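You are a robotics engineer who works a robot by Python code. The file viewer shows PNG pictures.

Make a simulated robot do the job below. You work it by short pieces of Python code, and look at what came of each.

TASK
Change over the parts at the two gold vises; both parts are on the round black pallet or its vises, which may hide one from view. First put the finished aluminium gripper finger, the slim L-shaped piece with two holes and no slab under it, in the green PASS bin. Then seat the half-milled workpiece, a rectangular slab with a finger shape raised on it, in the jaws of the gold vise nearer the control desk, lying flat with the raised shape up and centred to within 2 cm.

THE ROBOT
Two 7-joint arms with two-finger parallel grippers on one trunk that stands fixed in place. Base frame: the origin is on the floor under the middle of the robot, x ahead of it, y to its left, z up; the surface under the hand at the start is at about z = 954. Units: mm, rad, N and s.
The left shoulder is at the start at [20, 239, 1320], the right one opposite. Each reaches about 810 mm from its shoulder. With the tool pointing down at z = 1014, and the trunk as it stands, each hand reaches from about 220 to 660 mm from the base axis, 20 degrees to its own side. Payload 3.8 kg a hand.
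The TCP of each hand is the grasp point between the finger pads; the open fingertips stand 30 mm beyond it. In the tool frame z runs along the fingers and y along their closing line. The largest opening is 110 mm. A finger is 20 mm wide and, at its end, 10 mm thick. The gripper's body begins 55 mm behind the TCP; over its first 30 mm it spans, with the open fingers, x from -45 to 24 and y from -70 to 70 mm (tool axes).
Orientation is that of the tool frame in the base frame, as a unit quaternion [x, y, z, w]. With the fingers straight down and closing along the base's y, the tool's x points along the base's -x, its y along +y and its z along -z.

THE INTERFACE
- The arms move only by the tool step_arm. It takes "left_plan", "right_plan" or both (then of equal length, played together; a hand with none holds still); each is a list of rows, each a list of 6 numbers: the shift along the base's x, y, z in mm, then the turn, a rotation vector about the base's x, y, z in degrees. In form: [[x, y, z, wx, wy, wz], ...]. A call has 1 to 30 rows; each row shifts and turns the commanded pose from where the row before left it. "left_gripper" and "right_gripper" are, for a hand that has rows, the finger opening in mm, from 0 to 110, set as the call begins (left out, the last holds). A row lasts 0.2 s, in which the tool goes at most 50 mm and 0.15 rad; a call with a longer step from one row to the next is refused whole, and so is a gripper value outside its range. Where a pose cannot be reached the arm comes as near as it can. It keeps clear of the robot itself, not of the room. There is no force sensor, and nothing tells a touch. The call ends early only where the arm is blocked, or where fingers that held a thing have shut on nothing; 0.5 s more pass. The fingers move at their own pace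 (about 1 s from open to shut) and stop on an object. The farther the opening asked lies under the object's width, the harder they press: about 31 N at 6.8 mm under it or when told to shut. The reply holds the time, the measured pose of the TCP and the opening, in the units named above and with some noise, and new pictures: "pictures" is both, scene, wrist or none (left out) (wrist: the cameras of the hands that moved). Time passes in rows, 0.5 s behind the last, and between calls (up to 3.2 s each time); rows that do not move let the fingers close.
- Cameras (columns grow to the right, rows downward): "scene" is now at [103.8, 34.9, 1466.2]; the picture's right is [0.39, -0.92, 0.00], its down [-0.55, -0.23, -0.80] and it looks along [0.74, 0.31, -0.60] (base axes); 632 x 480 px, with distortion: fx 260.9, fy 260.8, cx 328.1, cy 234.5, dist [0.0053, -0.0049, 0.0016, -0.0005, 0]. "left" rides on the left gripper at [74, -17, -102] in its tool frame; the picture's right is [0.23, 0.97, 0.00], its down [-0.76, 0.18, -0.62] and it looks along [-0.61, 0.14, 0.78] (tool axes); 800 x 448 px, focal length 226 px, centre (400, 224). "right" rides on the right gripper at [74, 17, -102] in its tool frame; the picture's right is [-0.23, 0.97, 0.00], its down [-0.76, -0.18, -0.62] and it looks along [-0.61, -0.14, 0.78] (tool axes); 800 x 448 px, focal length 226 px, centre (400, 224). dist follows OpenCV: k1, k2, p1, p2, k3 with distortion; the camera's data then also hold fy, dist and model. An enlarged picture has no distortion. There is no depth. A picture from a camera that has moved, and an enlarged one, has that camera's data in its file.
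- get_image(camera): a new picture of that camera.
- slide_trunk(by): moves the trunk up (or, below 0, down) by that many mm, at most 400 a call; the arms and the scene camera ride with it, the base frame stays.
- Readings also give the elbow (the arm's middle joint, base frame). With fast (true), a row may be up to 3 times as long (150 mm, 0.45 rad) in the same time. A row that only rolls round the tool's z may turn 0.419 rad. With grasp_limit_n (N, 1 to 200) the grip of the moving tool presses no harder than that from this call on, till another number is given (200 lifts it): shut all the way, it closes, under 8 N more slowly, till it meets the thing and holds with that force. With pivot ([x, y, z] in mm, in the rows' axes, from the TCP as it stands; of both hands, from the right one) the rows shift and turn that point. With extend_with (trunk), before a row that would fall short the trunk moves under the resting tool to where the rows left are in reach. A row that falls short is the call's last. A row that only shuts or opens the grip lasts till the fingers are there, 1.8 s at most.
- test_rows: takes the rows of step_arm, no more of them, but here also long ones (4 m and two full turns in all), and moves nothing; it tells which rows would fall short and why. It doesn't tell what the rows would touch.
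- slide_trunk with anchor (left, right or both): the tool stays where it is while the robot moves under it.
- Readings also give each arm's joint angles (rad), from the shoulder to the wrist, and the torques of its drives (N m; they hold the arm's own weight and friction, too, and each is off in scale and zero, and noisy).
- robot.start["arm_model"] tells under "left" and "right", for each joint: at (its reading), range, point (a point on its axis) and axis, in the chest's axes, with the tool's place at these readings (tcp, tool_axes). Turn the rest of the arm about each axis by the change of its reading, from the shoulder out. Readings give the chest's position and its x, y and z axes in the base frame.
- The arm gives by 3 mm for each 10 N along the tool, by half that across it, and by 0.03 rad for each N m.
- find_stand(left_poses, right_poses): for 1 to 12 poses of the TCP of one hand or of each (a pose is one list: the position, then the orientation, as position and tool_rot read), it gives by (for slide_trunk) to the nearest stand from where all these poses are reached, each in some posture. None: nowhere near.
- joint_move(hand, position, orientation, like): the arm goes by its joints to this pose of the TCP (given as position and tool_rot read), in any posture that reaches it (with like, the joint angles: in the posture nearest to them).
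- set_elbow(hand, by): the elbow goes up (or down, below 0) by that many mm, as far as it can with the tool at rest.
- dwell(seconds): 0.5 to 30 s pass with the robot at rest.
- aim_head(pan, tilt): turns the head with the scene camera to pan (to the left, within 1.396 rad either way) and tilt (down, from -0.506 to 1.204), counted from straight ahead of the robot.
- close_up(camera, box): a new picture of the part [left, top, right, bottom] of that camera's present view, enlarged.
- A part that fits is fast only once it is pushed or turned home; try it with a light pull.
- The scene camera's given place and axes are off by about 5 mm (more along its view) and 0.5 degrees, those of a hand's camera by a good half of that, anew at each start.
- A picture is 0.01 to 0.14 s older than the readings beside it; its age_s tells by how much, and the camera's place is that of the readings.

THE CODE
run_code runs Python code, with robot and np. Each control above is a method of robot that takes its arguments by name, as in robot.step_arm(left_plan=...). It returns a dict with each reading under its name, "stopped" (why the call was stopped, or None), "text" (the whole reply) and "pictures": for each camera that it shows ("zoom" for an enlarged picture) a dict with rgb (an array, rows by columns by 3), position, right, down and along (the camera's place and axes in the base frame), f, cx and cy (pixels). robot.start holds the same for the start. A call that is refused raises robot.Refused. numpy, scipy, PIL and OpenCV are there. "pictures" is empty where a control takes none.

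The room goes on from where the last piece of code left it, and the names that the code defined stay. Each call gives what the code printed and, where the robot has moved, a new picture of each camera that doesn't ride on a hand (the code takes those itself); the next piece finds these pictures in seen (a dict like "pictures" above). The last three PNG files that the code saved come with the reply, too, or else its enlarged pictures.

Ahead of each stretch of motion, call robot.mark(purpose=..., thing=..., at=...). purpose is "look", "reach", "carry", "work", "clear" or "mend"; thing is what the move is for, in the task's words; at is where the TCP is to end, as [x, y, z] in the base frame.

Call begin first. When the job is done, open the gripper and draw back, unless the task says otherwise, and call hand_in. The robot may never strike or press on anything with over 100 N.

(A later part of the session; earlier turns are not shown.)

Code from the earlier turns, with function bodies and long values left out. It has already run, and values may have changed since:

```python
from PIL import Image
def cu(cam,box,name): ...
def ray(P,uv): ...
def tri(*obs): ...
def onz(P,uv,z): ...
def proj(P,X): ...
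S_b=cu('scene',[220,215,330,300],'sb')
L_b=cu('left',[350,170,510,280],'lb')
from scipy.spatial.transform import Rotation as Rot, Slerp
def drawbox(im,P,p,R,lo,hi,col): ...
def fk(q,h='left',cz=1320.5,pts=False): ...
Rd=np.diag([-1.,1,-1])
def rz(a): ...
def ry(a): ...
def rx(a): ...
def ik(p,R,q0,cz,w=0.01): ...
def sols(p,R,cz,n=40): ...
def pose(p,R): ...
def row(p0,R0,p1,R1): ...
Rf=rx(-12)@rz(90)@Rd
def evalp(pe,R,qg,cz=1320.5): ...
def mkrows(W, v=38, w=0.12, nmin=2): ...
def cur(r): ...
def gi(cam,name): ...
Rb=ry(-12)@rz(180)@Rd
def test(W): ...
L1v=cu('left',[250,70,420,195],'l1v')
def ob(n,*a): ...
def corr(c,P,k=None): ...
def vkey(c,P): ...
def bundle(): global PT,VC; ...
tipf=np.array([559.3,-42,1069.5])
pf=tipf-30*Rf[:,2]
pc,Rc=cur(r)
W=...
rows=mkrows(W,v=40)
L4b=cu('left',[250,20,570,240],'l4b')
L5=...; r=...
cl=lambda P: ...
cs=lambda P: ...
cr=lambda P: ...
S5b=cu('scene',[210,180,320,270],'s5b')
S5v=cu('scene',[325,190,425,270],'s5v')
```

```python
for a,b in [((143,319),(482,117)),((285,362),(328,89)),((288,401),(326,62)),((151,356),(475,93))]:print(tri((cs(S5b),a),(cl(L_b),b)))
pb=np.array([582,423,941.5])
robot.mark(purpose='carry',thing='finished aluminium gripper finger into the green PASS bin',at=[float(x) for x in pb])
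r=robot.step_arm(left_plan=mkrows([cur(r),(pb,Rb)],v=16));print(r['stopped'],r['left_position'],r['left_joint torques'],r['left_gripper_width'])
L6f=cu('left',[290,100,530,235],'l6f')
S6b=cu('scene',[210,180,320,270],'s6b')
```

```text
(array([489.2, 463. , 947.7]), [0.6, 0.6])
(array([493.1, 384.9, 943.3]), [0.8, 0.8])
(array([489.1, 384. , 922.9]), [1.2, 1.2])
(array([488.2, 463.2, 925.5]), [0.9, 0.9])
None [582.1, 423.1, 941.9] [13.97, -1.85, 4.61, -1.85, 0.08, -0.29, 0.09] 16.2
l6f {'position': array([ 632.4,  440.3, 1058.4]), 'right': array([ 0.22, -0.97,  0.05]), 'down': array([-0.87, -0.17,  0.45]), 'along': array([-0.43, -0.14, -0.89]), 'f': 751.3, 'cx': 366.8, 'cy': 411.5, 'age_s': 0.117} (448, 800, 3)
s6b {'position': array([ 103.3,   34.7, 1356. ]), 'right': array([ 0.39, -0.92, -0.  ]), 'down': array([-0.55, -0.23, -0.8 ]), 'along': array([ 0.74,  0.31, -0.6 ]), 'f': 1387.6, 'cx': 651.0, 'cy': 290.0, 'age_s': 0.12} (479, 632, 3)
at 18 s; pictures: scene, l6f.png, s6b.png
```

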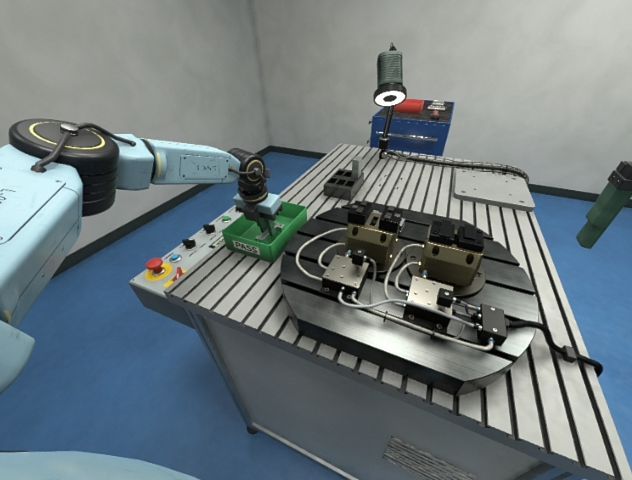

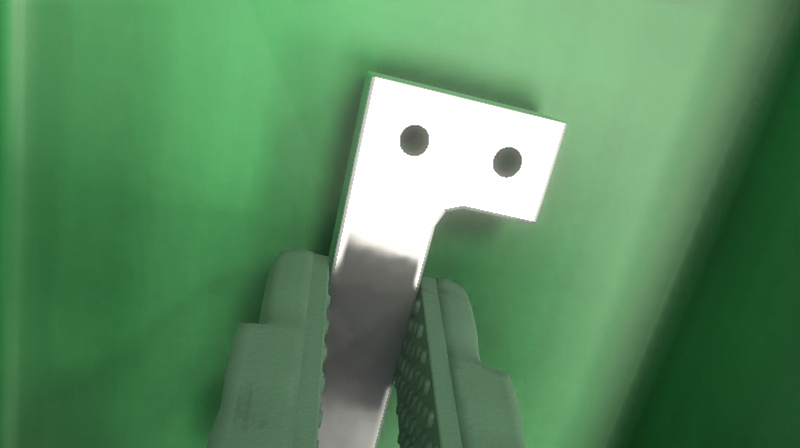

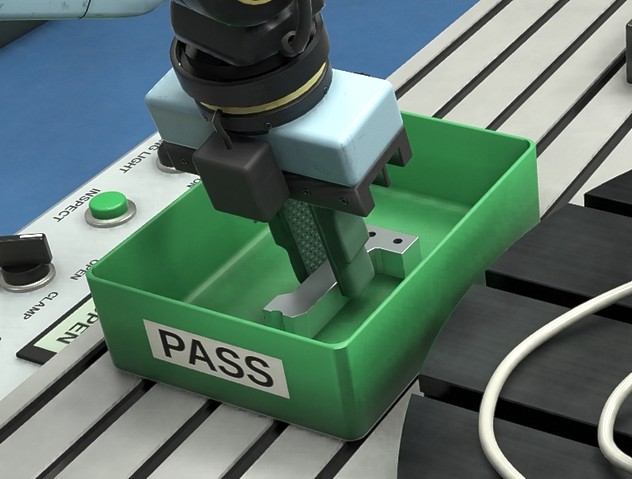

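```python
pc,Rc=cur(r)
U=np.array([0.9978,-0.0658,0]);V=np.array([0.0658,0.9978,0])
Rw=rz(-3.77)@ry(-22)@rz(180)@Rd
tipw=PT['w_nr']+29*U+44.6*V;tipw[2]=961.5;pw=tipw-30*Rw[:,2];print(tipw,pw)
pup=np.array([582,418,1025.])
robot.mark(purpose='clear',thing='finished aluminium gripper finger in the green PASS bin',at=[float(x) for x in pup])
r=robot.step_arm(left_plan=[[0]*6]*2+mkrows([(pc,Rc),(pup,Rb)],v=36),left_gripper=48);print(r['stopped'],r['left_position'],r['left_gripper_width'])
L7=gi('left','l7')
W=[cur(r),(np.array([610,345,1085.]),rz(-1)@ry(-15)@rz(180)@Rd),(np.array([672,195,1095.]),rz(-3)@ry(-20.5)@rz(180)@Rd),(pw+[0,0,65],Rw)]
rows=mkrows(W,v=38);t=robot.test_rows(left_plan=rows+[[0,0,-65,0,0,0]])['text'];print(len(rows),t)
if t.startswith('every') and r['left_gripper_width']>40:
    robot.mark(purpose='reach',thing='half-milled workpiece',at=[float(x) for x in pw])
    r=robot.step_arm(left_plan=rows,left_gripper=110);print(r['text'])
    L8=gi('left','l8');L8w=cu('left',[290,90,520,220],'l8w')
```

```text
[701.5  114.68 961.5 ] [690.28 115.41 989.32]
None [581.7, 418.7, 1024.4] 48.2
11 every row is in reach
t: 22.4
left_position: [691.2, 114.7, 1054.6]
left_tool_rot: [0.981, -0.032, 0.192, 0.003]
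left_gripper_width: 109.9
left_joint angles: [1.714, 0.051, -1.99, 0.567, -1.312, 1.127, 0.445]
left_joint torques: [20.63, 0.53, 3.35, -2.55, -0.23, -0.56, 0.09]
left_elbow: [343.6, 227.1, 1243.7]
right_position: [437.3, -210.1, 1193.9]
right_tool_rot: [0.001, 1.0, 0.002, 0.0]
right_gripper_width: 109.9
right_joint angles: [2.114, 0.738, -1.777, 1.709, -1.155, 1.681, -2.189]
right_joint torques: [14.48, -1.83, 6.15, -3.16, 0.02, -0.09, -0.1]
right_elbow: [243.2, -434.8, 1337.8]
left joints allow a turn about the tool's z of: [3.316, -2.618]
trunk travel left (down, up): [-307.0, 263.0]
chest position: [0.7, 0.2, 1210.9]
chest axes: [[1.0, -0.0001, 0.0], [0.0001, 1.0, -0.0001], [0.0, 0.0001, 1.0]]
head pan, tilt: [0.4, 0.644]
l8w {'position': array([ 722. ,  129.1, 1175.6]), 'right': array([ 0.15, -0.99,  0.08]), 'down': array([-0.95, -0.12,  0.29]), 'along': array([-0.28, -0.12, -0.95]), 'f': 780.2, 'cx': 382.8, 'cy': 461.8, 'age_s': 0.105} (448, 800, 3)
at 22 s; pictures: scene, l7.png, l8.png, l8w.png
```

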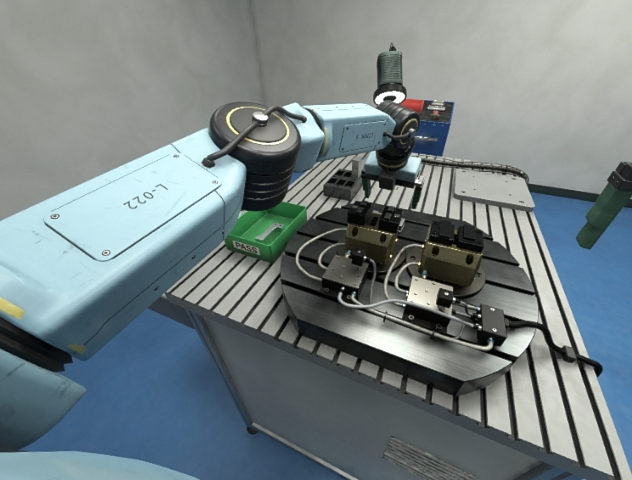

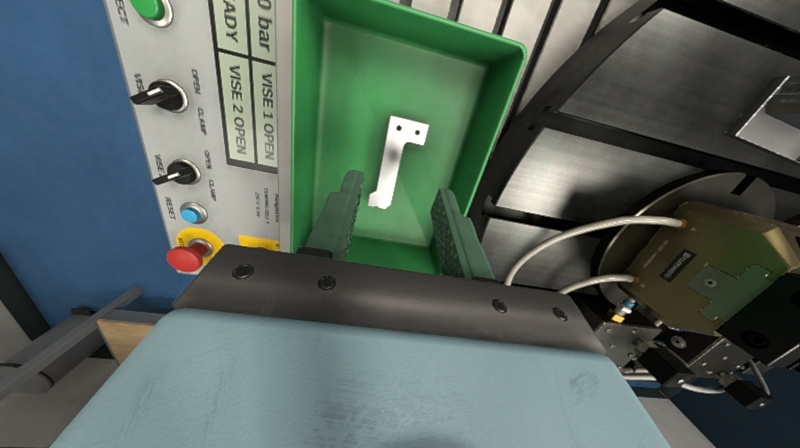

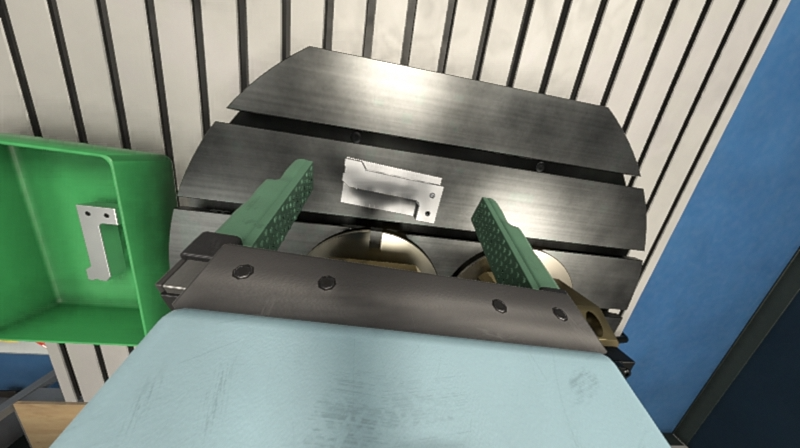

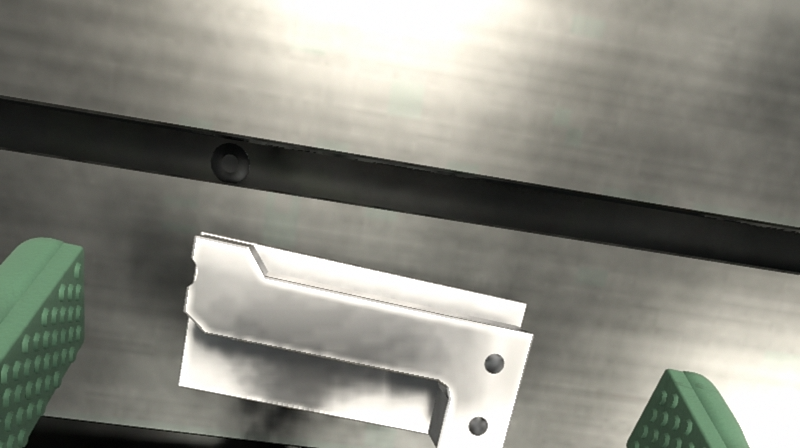

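```python
L8x=cu('left',[320,148,465,229],'l8x')
R8=gi('right','r8')
S8=cu('scene',[335,140,455,245],'s8')
```

```text
l8x {'position': array([ 722. ,  129.1, 1175.6]), 'right': array([ 0.15, -0.99,  0.08]), 'down': array([-0.95, -0.12,  0.29]), 'along': array([-0.28, -0.12, -0.95]), 'f': 1249.0, 'cx': 441.4, 'cy': 419.9, 'age_s': 0.105} (448, 800, 3)
s8 {'position': array([ 103.7,   35. , 1356.5]), 'right': array([ 0.39, -0.92,  0.  ]), 'down': array([-0.55, -0.23, -0.8 ]), 'along': array([ 0.74,  0.31, -0.6 ]), 'f': 1187.3, 'cx': 11.2, 'cy': 430.8, 'age_s': 0.108} (479, 632, 3)
at 22 s; pictures: l8x.png, r8.png, s8.png
```

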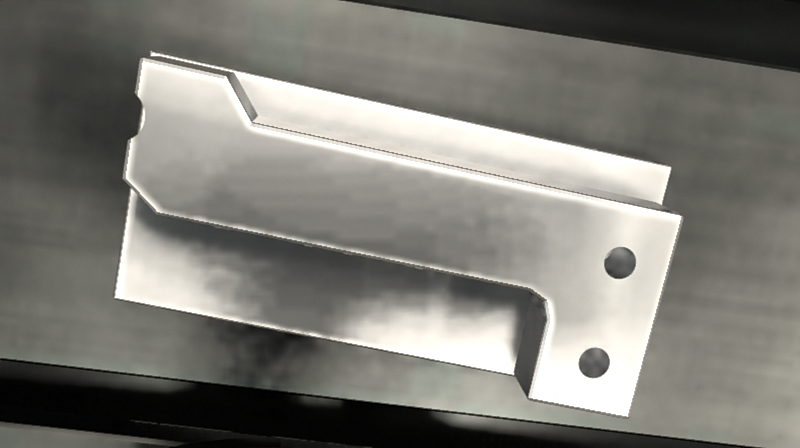

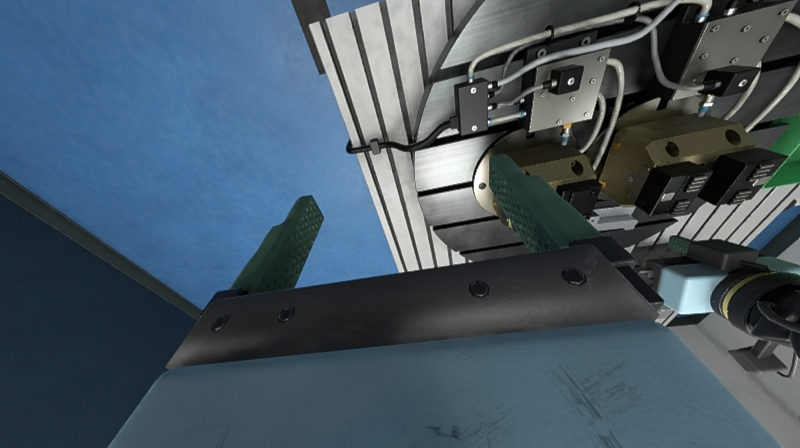

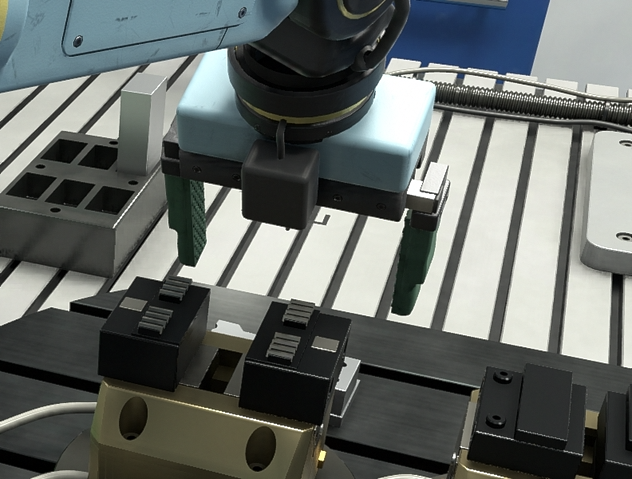

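```python
for n,uv in [('w_nl',(115,297)),('w_fr',(671,167)),('w_rnr',(628,417)),('w_rfr',(683,215)),('w_rnl',(528,399)),('w_hn',(594,362)),('w_hf',(620,262)),('w_tipfar',(141,57))]:ob(n,('l',L8x,uv))
bundle()
print('fl',onz(cl(L8x),(151,51),PT['w_fr'][2]))
pc,Rc=cur(r)
im=Image.fromarray(S8['rgb']).copy()
drawbox(im,cs(S8),pc,Rc,(-45,-17,-105),(-24,17,-70),'red')
drawbox(im,cs(S8),pc,Rc,(-10,55,0),(10,65,30),'yellow');drawbox(im,cs(S8),pc,Rc,(-10,-65,0),(10,-55,30),'yellow')
im.resize((1264,958)).save('a.png')
im=Image.fromarray(S6b['rgb']).copy()
drawbox(im,cs(S6b),np.array([582.1,423.1,941.9]),Rb,(-45,-17,-105),(-24,17,-70),'red')
im.resize((1264,958)).save('b.png')
```

```text
rms 0.6590735657156672 {'s': array([ 0.85, -0.25, -5.18, -0.76, -1.09,  1.47]), 'l': array([ 0.51, -1.3 , -2.89,  1.7 ,  2.77,  2.68]), 'r': array([ 1.85, -0.4 ,  1.64, -4.68, -2.59, -3.06])}
f_holefar [ 558.94  -75.85 1080.92]
f_holenear [ 542.    -75.91 1080.74]
f_nr [ 534.04  -84.24 1080.23]
f_fr [ 568.22  -84.16 1080.79]
f_tipfar [ 573.9     3.24 1081.23]
f_nl [ 533.81  -66.76 1079.81]
f_nsl [ 551.51   -2.01 1080.48]
w_nr [670.51  71.56 962.64]
w_nl [676.63 160.73 962.5 ]
w_fr [711.79  68.71 963.01]
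w_rnr [670.96  72.54 980.27]
w_rfr [705.41  70.03 980.21]
w_rnl [672.1   89.92 980.21]
w_hn [679.73  80.1  980.53]
w_hf [696.75  78.94 980.68]
w_tipfar [717.49 156.96 980.41]
w_bnr [670.64  71.49 955.91]
sqR_nl [ 567.54   83.6  1068.3 ]
sqR_nr [ 567.5    72.69 1068.79]
sqR_fl [ 577.4    83.75 1068.42]
sqR_fr [ 577.52   73.01 1068.59]
iR_nl [ 548.33   99.64 1074.33]
iR_nr [ 548.85   88.43 1074.35]
iR_fl [ 596.52   99.96 1073.52]
iR_fr [ 596.4    88.58 1073.86]
iL_nl [ 548.76  159.22 1073.69]
iL_nr [ 548.64  147.93 1073.96]
iL_fl [ 596.29  159.25 1073.72]
iL_fr [ 596.22  147.66 1074.17]
b_fr [688.83 352.61 961.76]
b_nr [493.41 351.4  960.52]
fl [718.4 157.7 963. ]
at 22 s; pictures: a.png, b.png
```

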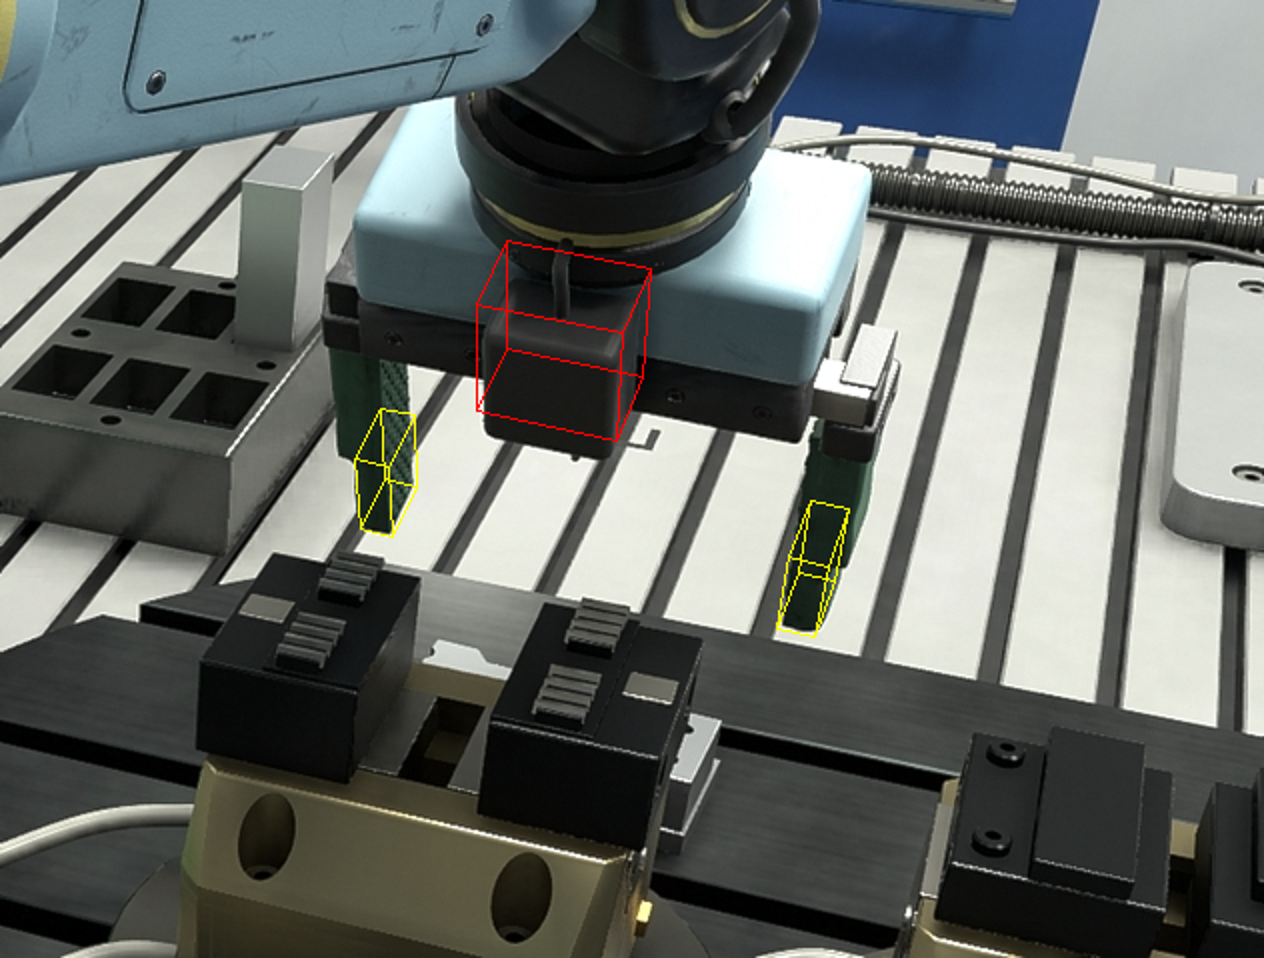

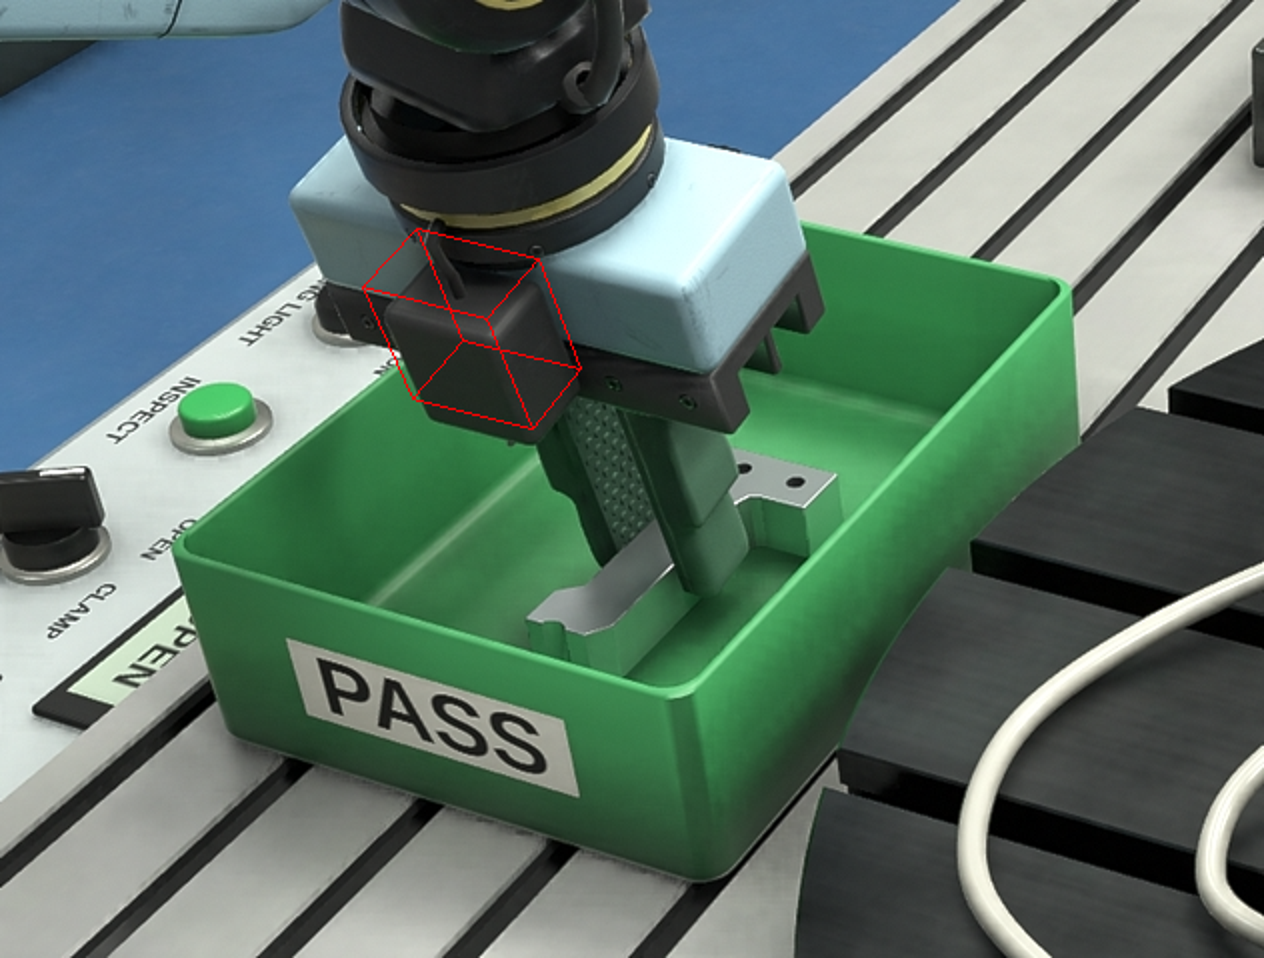

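```python
c1=tri((cs(S5v),(388,340)),(cl(L1v),(565,147)));c2=tri((cs(S5v),(142,283)),(cl(L1v),(516,398)));c3=tri((cs(S5v),(419,264)),(cl(L1v),(496,116)));print(c1,c2,c3)
yaw=-4.0;U=rz(yaw)[:,0];V=rz(yaw)[:,1]
Rw=rz(yaw)@ry(-22)@rz(180)@Rd
tipw=PT['w_nr']+29*U+44.6*V;tipw[2]=961.5;pw=tipw-30*Rw[:,2];print(tipw,pw)
con=pw+Rw@[-45,0,-62];a=np.array([1145-c1[0][0],c1[0][2]]);b=np.array([1145-c3[0][0],c3[0][2]])
n=np.array([b[1]-a[1],a[0]-b[0]]);n/=np.linalg.norm(n);clr=(con[[0,2]]-a)@n;print(con,a,b,clr,pw+Rw@[-45,0,-100])
if clr>6:
    robot.mark(purpose='reach',thing='half-milled workpiece',at=[float(x) for x in pw])
    r=robot.step_arm(left_plan=mkrows([cur(r),(pw,Rw)],v=18));print(r['stopped'],r['left_position'],r['left_joint torques'])
    L9=cu('left',[270,110,530,256],'l9');R9=cu('right',[570,170,740,270],'r9')
```

```text
(array([ 523.5,   81.8, 1020.6]), [0.4, 0.4]) (array([ 522.4,  169.8, 1019.4]), [0.7, 0.7]) (array([ 541.6,   78.5, 1041.4]), [0.0, 0.0])
[702.55 114.03 961.5 ] [691.34 114.81 989.32]
[ 626.55  119.34 1029.94] [ 621.5 1020.6] [ 603.4 1041.4] 9.944477718902597 [ 612.35  120.33 1065.18]
None [689.5, 114.8, 989.5] [20.64, -0.24, 3.63, -3.04, -0.14, -0.52, 0.03]
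l9 {'position': array([ 719.8,  129.7, 1111. ]), 'right': array([ 0.15, -0.99,  0.09]), 'down': array([-0.95, -0.11,  0.29]), 'along': array([-0.28, -0.13, -0.95]), 'f': 694.7, 'cx': 400.0, 'cy': 349.8, 'age_s': 0.123} (448, 800, 3)
r9 {'position': array([ 363.8, -193.7, 1295.5]), 'right': array([0.23, 0.97, 0.  ]), 'down': array([ 0.76, -0.18,  0.62]), 'along': array([ 0.61, -0.14, -0.78]), 'f': 1014.2, 'cx': -742.4, 'cy': 241.9, 'age_s': 0.122} (448, 800, 3)
at 24 s; pictures: scene, l9.png, r9.png
```

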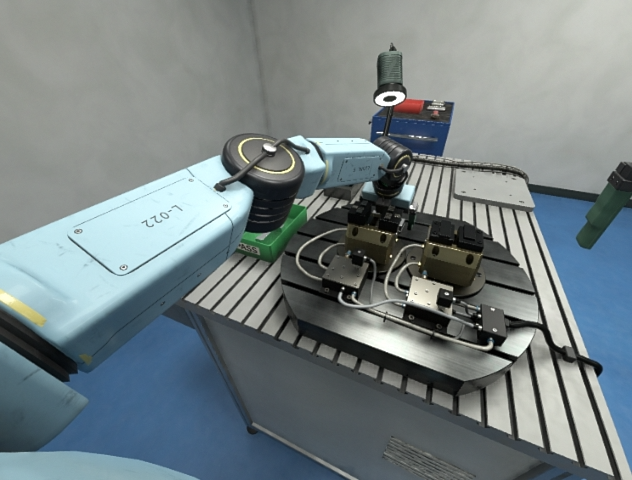

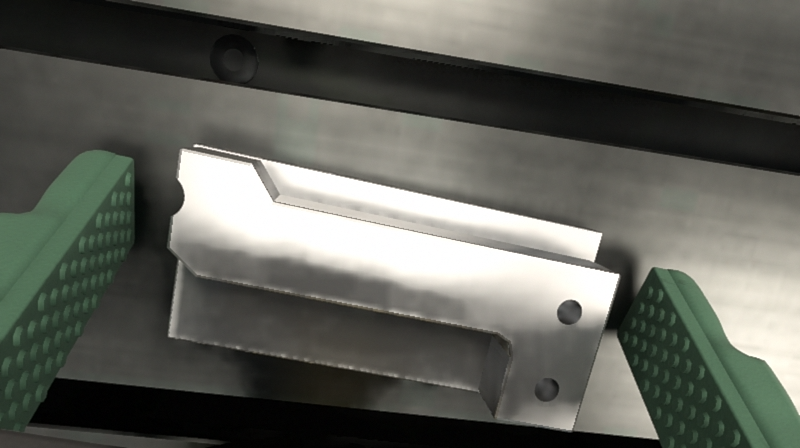

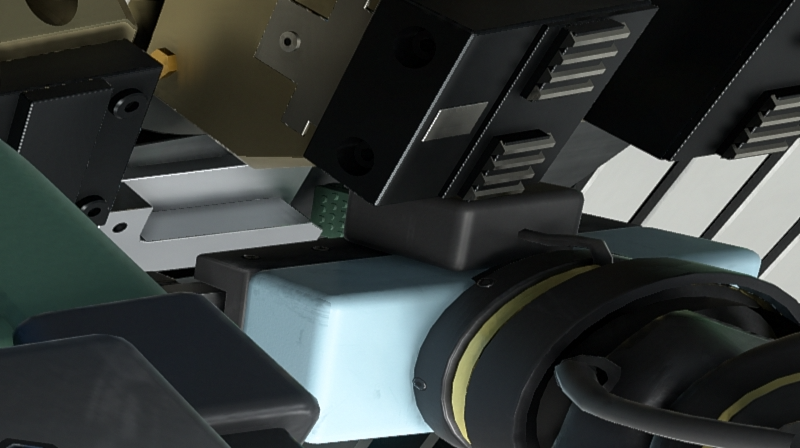

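```python
r=robot.step_arm(left_plan=[[0]*6],left_gripper=0);print(r['text'])
pg,Rg=cur(r)
L10=cu('left',[270,110,530,256],'l10')
```

```text
t: 25.0
left_position: [689.5, 113.6, 989.3]
left_tool_rot: [0.981, -0.033, 0.189, 0.011]
left_gripper_width: 89.3
left_joint angles: [1.607, 0.047, -2.002, 0.555, -1.34, 1.03, 0.456]
left_joint torques: [20.77, 0.42, 3.26, -2.49, -0.23, -0.51, 0.09]
left_elbow: [346.0, 226.4, 1209.4]
right_position: [437.3, -210.2, 1193.9]
right_tool_rot: [0.001, 1.0, 0.002, 0.0]
right_gripper_width: 109.9
right_joint angles: [2.114, 0.738, -1.777, 1.709, -1.155, 1.681, -2.189]
right_joint torques: [15.09, -1.88, 6.12, -2.68, 0.09, -0.06, -0.1]
right_elbow: [243.2, -434.8, 1337.8]
left joints allow a turn about the tool's z of: [3.491, -2.618]
trunk travel left (down, up): [-307.0, 263.0]
chest position: [0.7, 0.1, 1210.9]
chest axes: [[1.0, 0.0, 0.0], [0.0, 1.0, 0.0], [0.0, 0.0, 1.0]]
head pan, tilt: [0.4, 0.644]
l10 {'position': array([ 720.2,  130.4, 1110.2]), 'right': array([ 0.14, -0.99,  0.09]), 'down': array([-0.95, -0.11,  0.3 ]), 'along': array([-0.28, -0.13, -0.95]), 'f': 694.7, 'cx': 400.0, 'cy': 349.8, 'age_s': 0.125} (448, 800, 3)
at 25 s; pictures: scene, l10.png
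```

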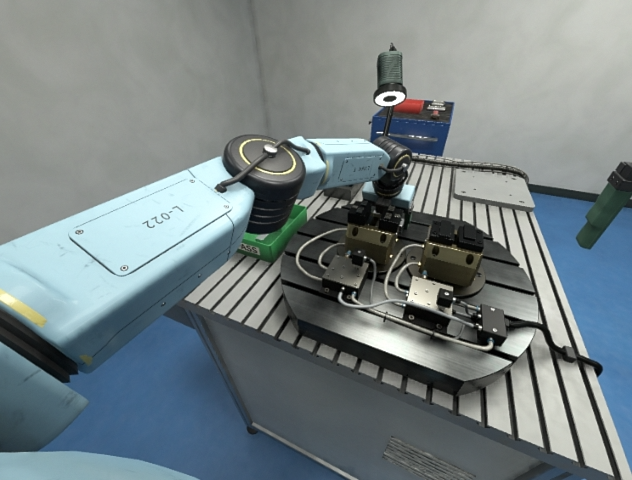

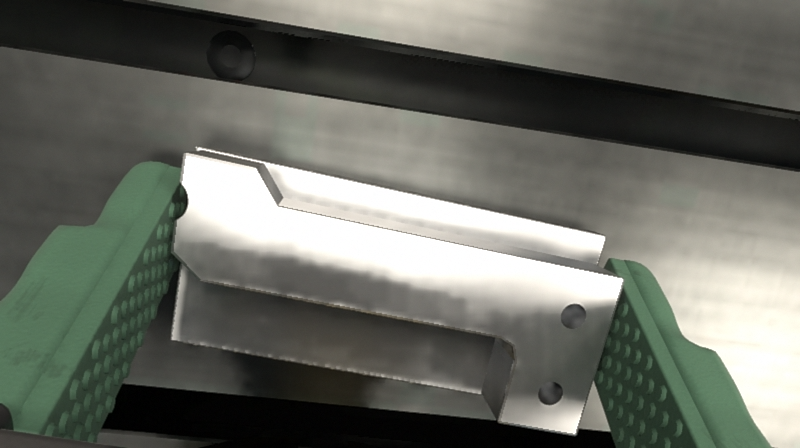

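```python
cw=PT['w_nr']+20.8*U+44.6*V;cw[2]=955.9
ct=np.array([572.5,123.8,1069.5]);Rz=rz(-86)
pp=ct+Rz@(pg-cw);Rp=Rz@Rg;print(pp)
W=[(pg,Rg),(pg+[0,0,75],Rg),(np.array([668,120,1133.]),rz(-20)@Rg),(np.array([610,127,1145.]),rz(-62)@Rg),(pp+[0,0,22],Rp)]
rows=mkrows(W,v=30,w=0.12);t=robot.test_rows(left_plan=rows+[[0,0,-22,0,0,0]])['text'];print(len(rows),t)
# clearance of slab and fingertips to the jaws
loc=[Rg.T@(cw+a*U+b*V-pg) for a in (-21,21) for b in (-57,57)]
p,R=pg.copy(),Rg.copy();cl_=[]
for w_ in rows:
    p=p+w_[:3];R=Rot.from_rotvec(np.radians(w_[3:])).as_matrix()@R
    cl_.append(min(np.linalg.norm(np.maximum(0,np.maximum((p+R@k)-[600,178,1075],[545,71,0]-(p+R@k)))) for k in loc))
print(np.round(cl_))
if t.startswith('every') and min(cl_)>12:
    robot.mark(purpose='carry',thing='half-milled workpiece to the gold vise nearer the control desk',at=[float(x) for x in pp])
    r=robot.step_arm(left_plan=rows);print(r['text'])
    L11=cu('left',[270,110,530,256],'l11');S11=cu('scene',[335,175,420,245],'s11');R11=cu('right',[630,135,800,235],'r11')
```

```text
[ 571.16  128.59 1102.9 ]
17 every row is in reach
[70. 70. 70. 64. 50. 41. 35. 31. 33. 35. 36. 36. 36. 33. 29. 31. 34.]
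t: 26.9
left_position: [674.6, 118.9, 1123.5]
left_tool_rot: [0.968, -0.165, 0.188, 0.035]
left_gripper_width: 0.0
left_joint angles: [1.843, 0.164, -1.937, 0.719, -1.216, 1.189, 0.176]
left_joint torques: [19.55, -0.43, 4.6, -3.08, 0.0, -0.45, 0.02]
left_elbow: [334.4, 261.6, 1288.2]
right_position: [437.2, -210.1, 1194.0]
right_tool_rot: [0.001, 1.0, 0.002, 0.0]
right_gripper_width: 109.9
right_joint angles: [2.114, 0.738, -1.775, 1.707, -1.155, 1.682, -2.189]
right_joint torques: [15.32, -1.79, 6.28, -2.64, 0.02, -0.05, -0.03]
right_elbow: [243.2, -434.8, 1337.8]
left joints allow a turn about the tool's z of: [3.142, -2.967]
trunk travel left (down, up): [-307.0, 263.0]
chest position: [0.5, 0.2, 1210.6]
chest axes: [[1.0, 0.0, 0.0001], [0.0, 1.0, -0.0001], [-0.0001, 0.0001, 1.0]]
head pan, tilt: [0.4, 0.644]
stopped in row 6 (left hand): the held thing left the tool; the commanded pose is now the measured one
l11 {'position': array([ 707.8,  126.1, 1245.5]), 'right': array([-0.13, -0.99,  0.09]), 'down': array([-0.95,  0.15,  0.29]), 'along': array([-0.3 , -0.05, -0.95]), 'f': 694.7, 'cx': 400.0, 'cy': 349.8, 'age_s': 0.11} (448, 800, 3)
s11 {'position': array([ 103.6,   35.1, 1356.3]), 'right': array([ 0.39, -0.92,  0.  ]), 'down': array([-0.55, -0.23, -0.8 ]), 'along': array([ 0.74,  0.31, -0.6 ]), 'f': 1780.2, 'cx': -21.3, 'cy': 406.9, 'age_s': 0.113} (479, 632, 3)
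r11 {'position': array([ 363.7, -193.6, 1295.6]), 'right': array([0.23, 0.97, 0.  ]), 'down': array([ 0.76, -0.18,  0.62]), 'along': array([ 0.61, -0.14, -0.78]), 'f': 1014.2, 'cx': -992.0, 'cy': 398.7, 'age_s': 0.108} (448, 800, 3)
at 27 s; pictures: scene, l11.png, s11.png, r11.png
```

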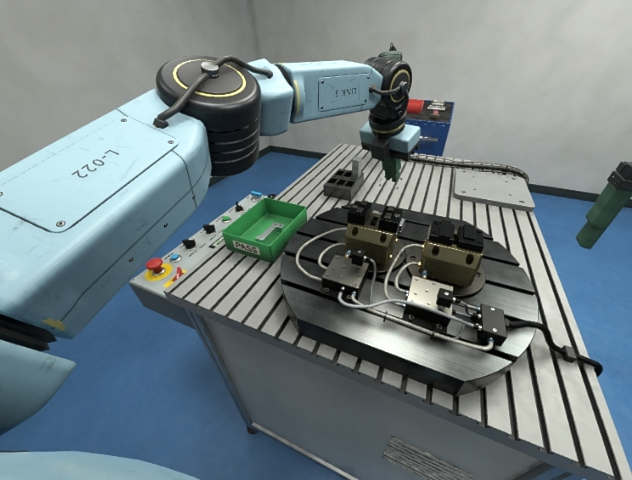

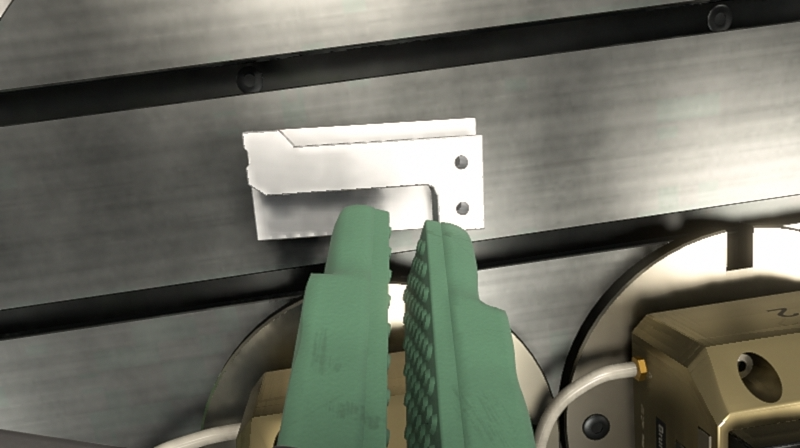

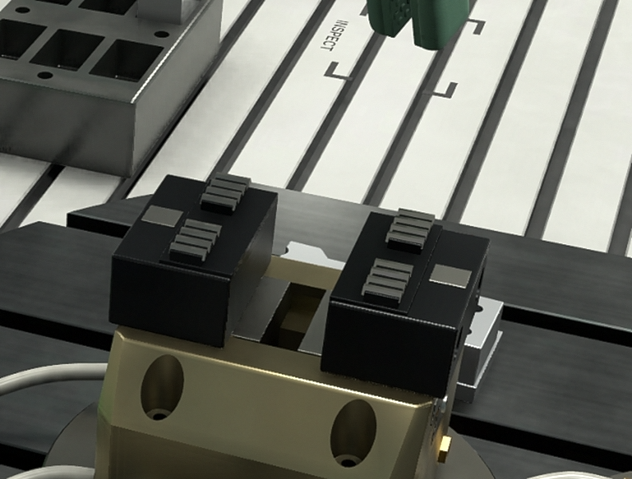

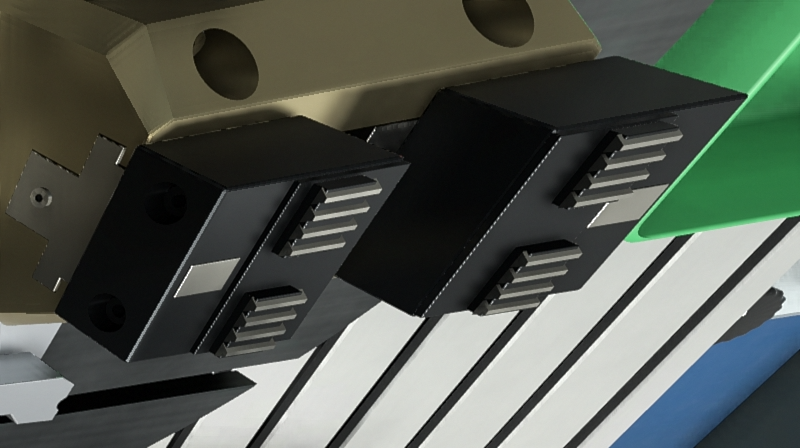

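```python
for n,uv in [('w_nl',(168,336)),('w_fr',(602,233)),('w_rnr',(573,432)),('w_rfr',(620,274)),('w_rnl',(495,417)),('w_hn',(547,389)),('w_hf',(569,312)),('w_tipfar',(180,149))]:ob(n,('l',L9,uv))
bundle()
zs=PT['w_fr'][2];zt=PT['w_hf'][2]
for n,uv,z in [('nl',(258,240),zs),('fr',(475,118),zs),('rfr',(482,135),zt),('rnr',(484,228),zt),('hf',(461,162),zt),('hn',(462,208),zt),('tipfar',(243,132),zt)]:print(n,onz(cl(L11),uv,z))
for n,uv,z in [('nl',(171,340),zs),('fr',(605,236),zs),('rfr',(624,279),zt),('rnr',(577,435),zt),('hf',(573,316),zt),('hn',(550,393),zt),('tipfar',(184,152),zt)]:print('grip',n,onz(cl(L10),uv,z))
# fingertip corners in the tool frame, from the open-hand picture
def ony(P,uv,p,R,y):
    o,d=ray(P,uv);o=R.T@(o-p);d=R.T@d;return (o+d*(y-o[1])/d[1]).round(1)
for uv,y in [((133,159),-55),((134,243),-55),((654,268),55),((617,335),55)]:print(ony(cl(L10),uv,pg,Rg,y),ony(L10,uv,pg,Rg,y))
L11w=cu('left',[335,135,445,197],'l11w');L11t=cu('left',[355,165,445,250],'l11t');S11t=cu('scene',[365,140,420,190],'s11t')
```

```text
rms 0.6502213846410245 {'s': array([ 1.38, -0.07, -5.49, -0.72, -1.51,  1.9 ]), 'l': array([ 0.61, -1.86, -2.97,  1.02,  2.72,  2.64]), 'r': array([ 1.23, -0.39,  1.82, -4.33, -2.09, -2.76])}
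f_holefar [ 558.85  -76.24 1080.73]
f_holenear [ 541.92  -76.3  1080.54]
f_nr [ 533.95  -84.63 1080.03]
f_fr [ 568.13  -84.55 1080.6 ]
f_tipfar [ 573.84    2.88 1081.03]
f_nl [ 533.72  -67.16 1079.61]
f_nsl [ 551.45   -2.38 1080.27]
w_nr [670.43  71.29 962.48]
w_nl [676.56 160.52 962.38]
w_fr [711.71  68.44 962.83]
w_rnr [670.83  72.22 980.22]
w_rfr [705.38  69.77 979.97]
w_rnl [672.06  89.64 980.02]
w_hn [679.67  79.84 980.35]
w_hf [696.66  78.7  980.51]
w_tipfar [717.35 156.68 980.34]
w_bnr [670.56  71.22 955.73]
sqR_nl [ 567.5    83.26 1068.14]
sqR_nr [ 567.45   72.34 1068.63]
sqR_fl [ 577.35   83.41 1068.27]
sqR_fr [ 577.47   72.67 1068.43]
iR_nl [ 548.27   99.29 1074.2 ]
iR_nr [ 548.81   88.09 1074.19]
iR_fl [ 596.47   99.62 1073.38]
iR_fr [ 596.36   88.24 1073.72]
iL_nl [ 548.7   158.9  1073.59]
iL_nr [ 548.59  147.61 1073.85]
iL_fl [ 596.24  158.93 1073.61]
iL_fr [ 596.17  147.33 1074.06]
b_fr [688.8  352.47 961.65]
b_nr [493.26 351.24 960.46]
nl [675.3 160.8 962.8]
fr [710.6  68.3 962.8]
rfr [704.3  69.8 980.5]
rnr [669.8  72.2 980.5]
hf [695.6  78.6 980.5]
hn [678.6  80.  980.5]
tipfar [716.5 156.6 980.5]
grip nl [675.2 159.7 962.8]
grip fr [710.   67.8 962.8]
grip rfr [703.6  69.3 980.5]
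grip rnr [669.3  71.5 980.5]
grip hf [694.9  78.1 980.5]
grip hn [678.   79.4 980.5]
grip tipfar [716.1 155.7 980.5]
[ 11.6 -55.   24.2] [  8.4 -55.   24.2]
[ -7.4 -55.   24.5] [-10.4 -55.   24.5]
[ 9.8 55.  27.6] [ 5.9 55.  29.4]
[-9.5 55.  28.1] [-13.4  55.   29.8]
l11w {'position': array([ 707.8,  126.1, 1245.5]), 'right': array([-0.13, -0.99,  0.09]), 'down': array([-0.95,  0.15,  0.29]), 'along': array([-0.3 , -0.05, -0.95]), 'f': 1635.8, 'cx': 472.3, 'cy': 643.1, 'age_s': 0.11} (448, 800, 3)
l11t {'position': array([ 707.8,  126.1, 1245.5]), 'right': array([-0.13, -0.99,  0.09]), 'down': array([-0.95,  0.15,  0.29]), 'along': array([-0.3 , -0.05, -0.95]), 'f': 1193.2, 'cx': 400.0, 'cy': 311.0, 'age_s': 0.11} (448, 800, 3)
s11t {'position': array([ 103.6,   35.1, 1356.3]), 'right': array([ 0.39, -0.92,  0.  ]), 'down': array([-0.55, -0.23, -0.8 ]), 'along': array([ 0.74,  0.31, -0.6 ]), 'f': 2491.1, 'cx': -299.4, 'cy': 904.0, 'age_s': 0.113} (479, 632, 3)
at 27 s; pictures: l11w.png, l11t.png, s11t.png
```

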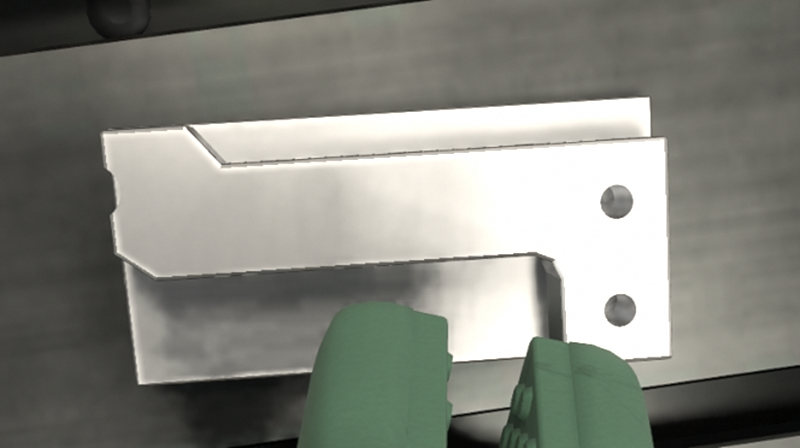

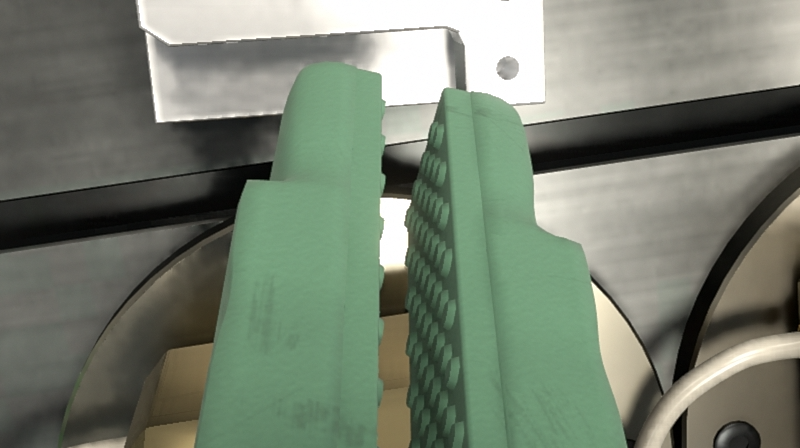

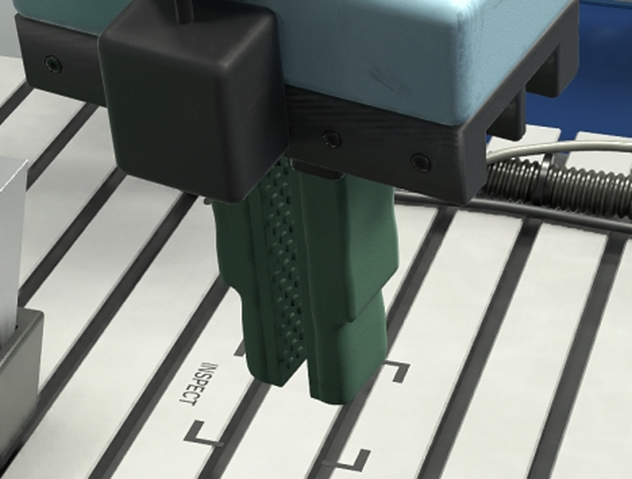

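```python
off=np.mean([onz(cl(L11w),uv,PT[n][2])-PT[n] for n,uv in [('w_nl',(138,384)),('w_fr',(650,97)),('w_rfr',(666,138)),('w_rnr',(671,357)),('w_hf',(617,202)),('w_hn',(620,310)),('w_tipfar',(102,131))]],axis=0);print(off)
off[2]=0
tipw=PT['w_nr']+off+32*U+44.7*V;tipw[2]=968;pw=tipw-30*Rw[:,2];print(pw)
robot.mark(purpose='mend',thing='half-milled workpiece',at=[float(x) for x in pw])
rows=mkrows([cur(r),(pw+[0,0,72],Rw),(pw,Rw)],v=17);print(len(rows),np.cumsum(np.array(rows)[:,2]))
t=robot.test_rows(left_plan=rows)['text'];print(t)
if t.startswith('every'):
    r=robot.step_arm(left_plan=rows,left_gripper=110);print(r['stopped'],r['left_position'],r['left_gripper_width'],r['left_joint torques'])
    L12=cu('left',[270,110,530,256],'l12')
    if r['stopped'] is None and np.linalg.norm(cur(r)[0]-pw)<3:
        r=robot.step_arm(left_plan=[[0]*6],left_gripper=0);print(r['stopped'],r['left_position'],r['left_gripper_width'],r['left_joint torques'])
        pg,Rg=cur(r)
        L13=cu('left',[270,110,530,256],'l13')
```

```text
[-1.18 -0.08 -0.02]
[693.08 114.35 995.82]
9 [  -7.17  -20.84  -37.15  -53.71  -70.53  -87.57 -104.85 -119.73 -127.68]
every row is in reach
None [691.0, 114.3, 996.0] 110.2 [21.29, 0.45, 3.22, -2.89, -0.16, -0.49, 0.08]
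l12 {'position': array([ 722.8,  131.1, 1118.3]), 'right': array([ 0.14, -0.99,  0.08]), 'down': array([-0.95, -0.11,  0.29]), 'along': array([-0.28, -0.12, -0.95]), 'f': 694.7, 'cx': 400.0, 'cy': 349.8, 'age_s': 0.112} (448, 800, 3)
None [691.1, 114.4, 996.0] 87.7 [20.73, 0.18, 3.37, -2.9, -0.17, -0.46, 0.07]
l13 {'position': array([ 723. ,  131.3, 1118.2]), 'right': array([ 0.14, -0.99,  0.08]), 'down': array([-0.95, -0.11,  0.29]), 'along': array([-0.28, -0.12, -0.95]), 'f': 694.7, 'cx': 400.0, 'cy': 349.8, 'age_s': 0.097} (448, 800, 3)
at 30 s; pictures: scene, l12.png, l13.png
```

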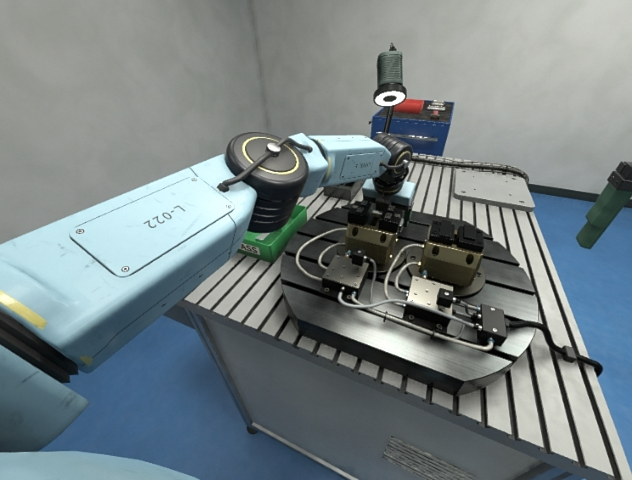

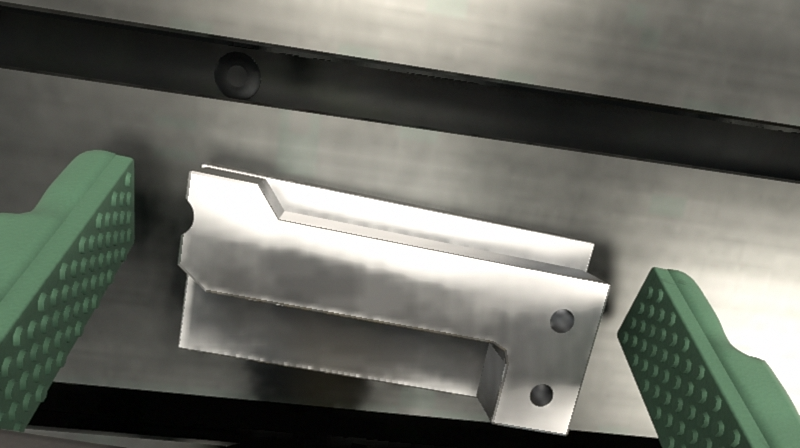

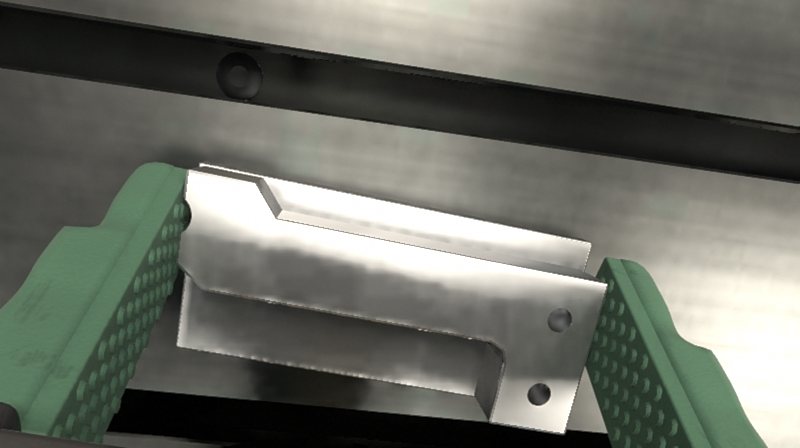

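```python
off=np.mean([onz(cl(L13),uv,PT[n][2])-PT[n] for n,uv in [('w_nl',(177,345)),('w_fr',(591,242)),('w_rfr',(607,283)),('w_rnr',(564,434)),('w_hf',(560,320)),('w_hn',(539,394)),('w_tipfar',(187,169))]],axis=0);off[2]=0;print(off)
cw=PT['w_nr']+off+20.8*U+44.7*V;cw[2]=955.7
ct=np.array([572.4,123.45,1069.3]);pp=ct+Rz@(pg-cw);Rp=Rz@Rg;print(pp)
robot.mark(purpose='carry',thing='half-milled workpiece to the gold vise nearer the control desk',at=[float(x) for x in pp])
r=robot.step_arm(left_plan=[[0,0,z,0,0,0] for z in (2,4,6,6)]);print(r['stopped'],r['left_position'],r['left_gripper_width'],r['left_joint torques'])
L14=cu('left',[270,110,530,256],'l14')
```

```text
[-1.09  1.75  0.  ]
[ 570.48  125.42 1109.6 ]
None [692.7, 113.4, 1013.7] 87.7 [22.11, -0.31, 3.86, -3.72, -0.17, -0.5, 0.01]
l14 {'position': array([ 723.3,  129.4, 1136.3]), 'right': array([ 0.14, -0.99,  0.09]), 'down': array([-0.95, -0.1 ,  0.29]), 'along': array([-0.28, -0.12, -0.95]), 'f': 694.7, 'cx': 400.0, 'cy': 349.8, 'age_s': 0.098} (448, 800, 3)
at 31 s; pictures: scene, l14.png
```

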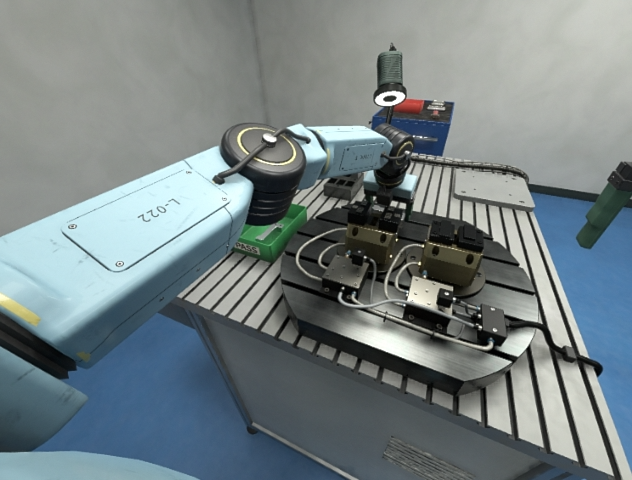

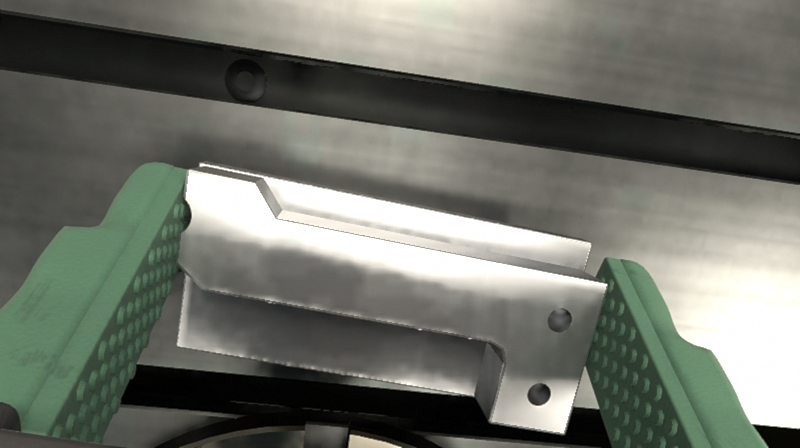

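```python
pc,Rc=cur(r)
pp[0]+=1.0
W=[(pc,Rg),(np.array([691.5,114,1072.]),Rg),(np.array([670,119,1137.]),rz(-20)@Rg),(np.array([610,125,1149.]),rz(-62)@Rg),(pp+[0,0,18],Rp)]
rows=mkrows(W,v=24,w=0.11);t=robot.test_rows(left_plan=rows+[[0,0,-18,0,0,0]])['text'];print(len(rows),t)
if t.startswith('every'):
    r=robot.step_arm(left_plan=rows);print(r['text'])
    L15=cu('left',[260,120,540,277],'l15');S15=cu('scene',[335,175,420,245],'s15');R15=cu('right',[630,135,800,235],'r15')
```

```text
18 every row is in reach
t: 35.4
left_position: [572.5, 126.4, 1126.7]
left_tool_rot: [-0.693, 0.695, -0.135, -0.136]
left_gripper_width: 87.7
left_joint angles: [1.798, 0.449, -1.695, 1.094, -1.07, 1.412, -0.946]
left_joint torques: [19.34, -0.82, 6.97, -1.57, 0.32, -0.53, 0.01]
left_elbow: [316.6, 352.1, 1275.2]
right_position: [437.4, -210.2, 1193.8]
right_tool_rot: [0.001, 1.0, 0.002, 0.0]
right_gripper_width: 109.9
right_joint angles: [2.114, 0.738, -1.775, 1.709, -1.155, 1.681, -2.187]
right_joint torques: [15.24, -1.64, 6.47, -2.11, 0.03, -0.04, -0.15]
right_elbow: [243.2, -434.8, 1337.8]
left joints allow a turn about the tool's z of: [2.094, -4.189]
trunk travel left (down, up): [-307.0, 263.0]
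chest position: [0.8, 0.1, 1211.0]
chest axes: [[1.0, 0.0, -0.0001], [0.0, 1.0, 0.0], [0.0001, 0.0, 1.0]]
head pan, tilt: [0.4, 0.644]
l15 {'position': array([ 588.7,   98.4, 1249.3]), 'right': array([-0.97, -0.21,  0.08]), 'down': array([-0.18,  0.94,  0.29]), 'along': array([-0.14,  0.27, -0.95]), 'f': 646.0, 'cx': 400.0, 'cy': 296.8, 'age_s': 0.119} (448, 800, 3)
s15 {'position': array([ 103.8,   34.9, 1356.6]), 'right': array([ 0.39, -0.92, -0.  ]), 'down': array([-0.55, -0.23, -0.8 ]), 'along': array([ 0.74,  0.31, -0.6 ]), 'f': 1780.2, 'cx': -21.3, 'cy': 406.9, 'age_s': 0.122} (479, 632, 3)
r15 {'position': array([ 363.9, -193.7, 1295.5]), 'right': array([0.23, 0.97, 0.  ]), 'down': array([ 0.76, -0.18,  0.62]), 'along': array([ 0.61, -0.14, -0.78]), 'f': 1014.2, 'cx': -992.0, 'cy': 398.7, 'age_s': 0.117} (448, 800, 3)
at 35 s; pictures: scene, l15.png, s15.png, r15.png
```

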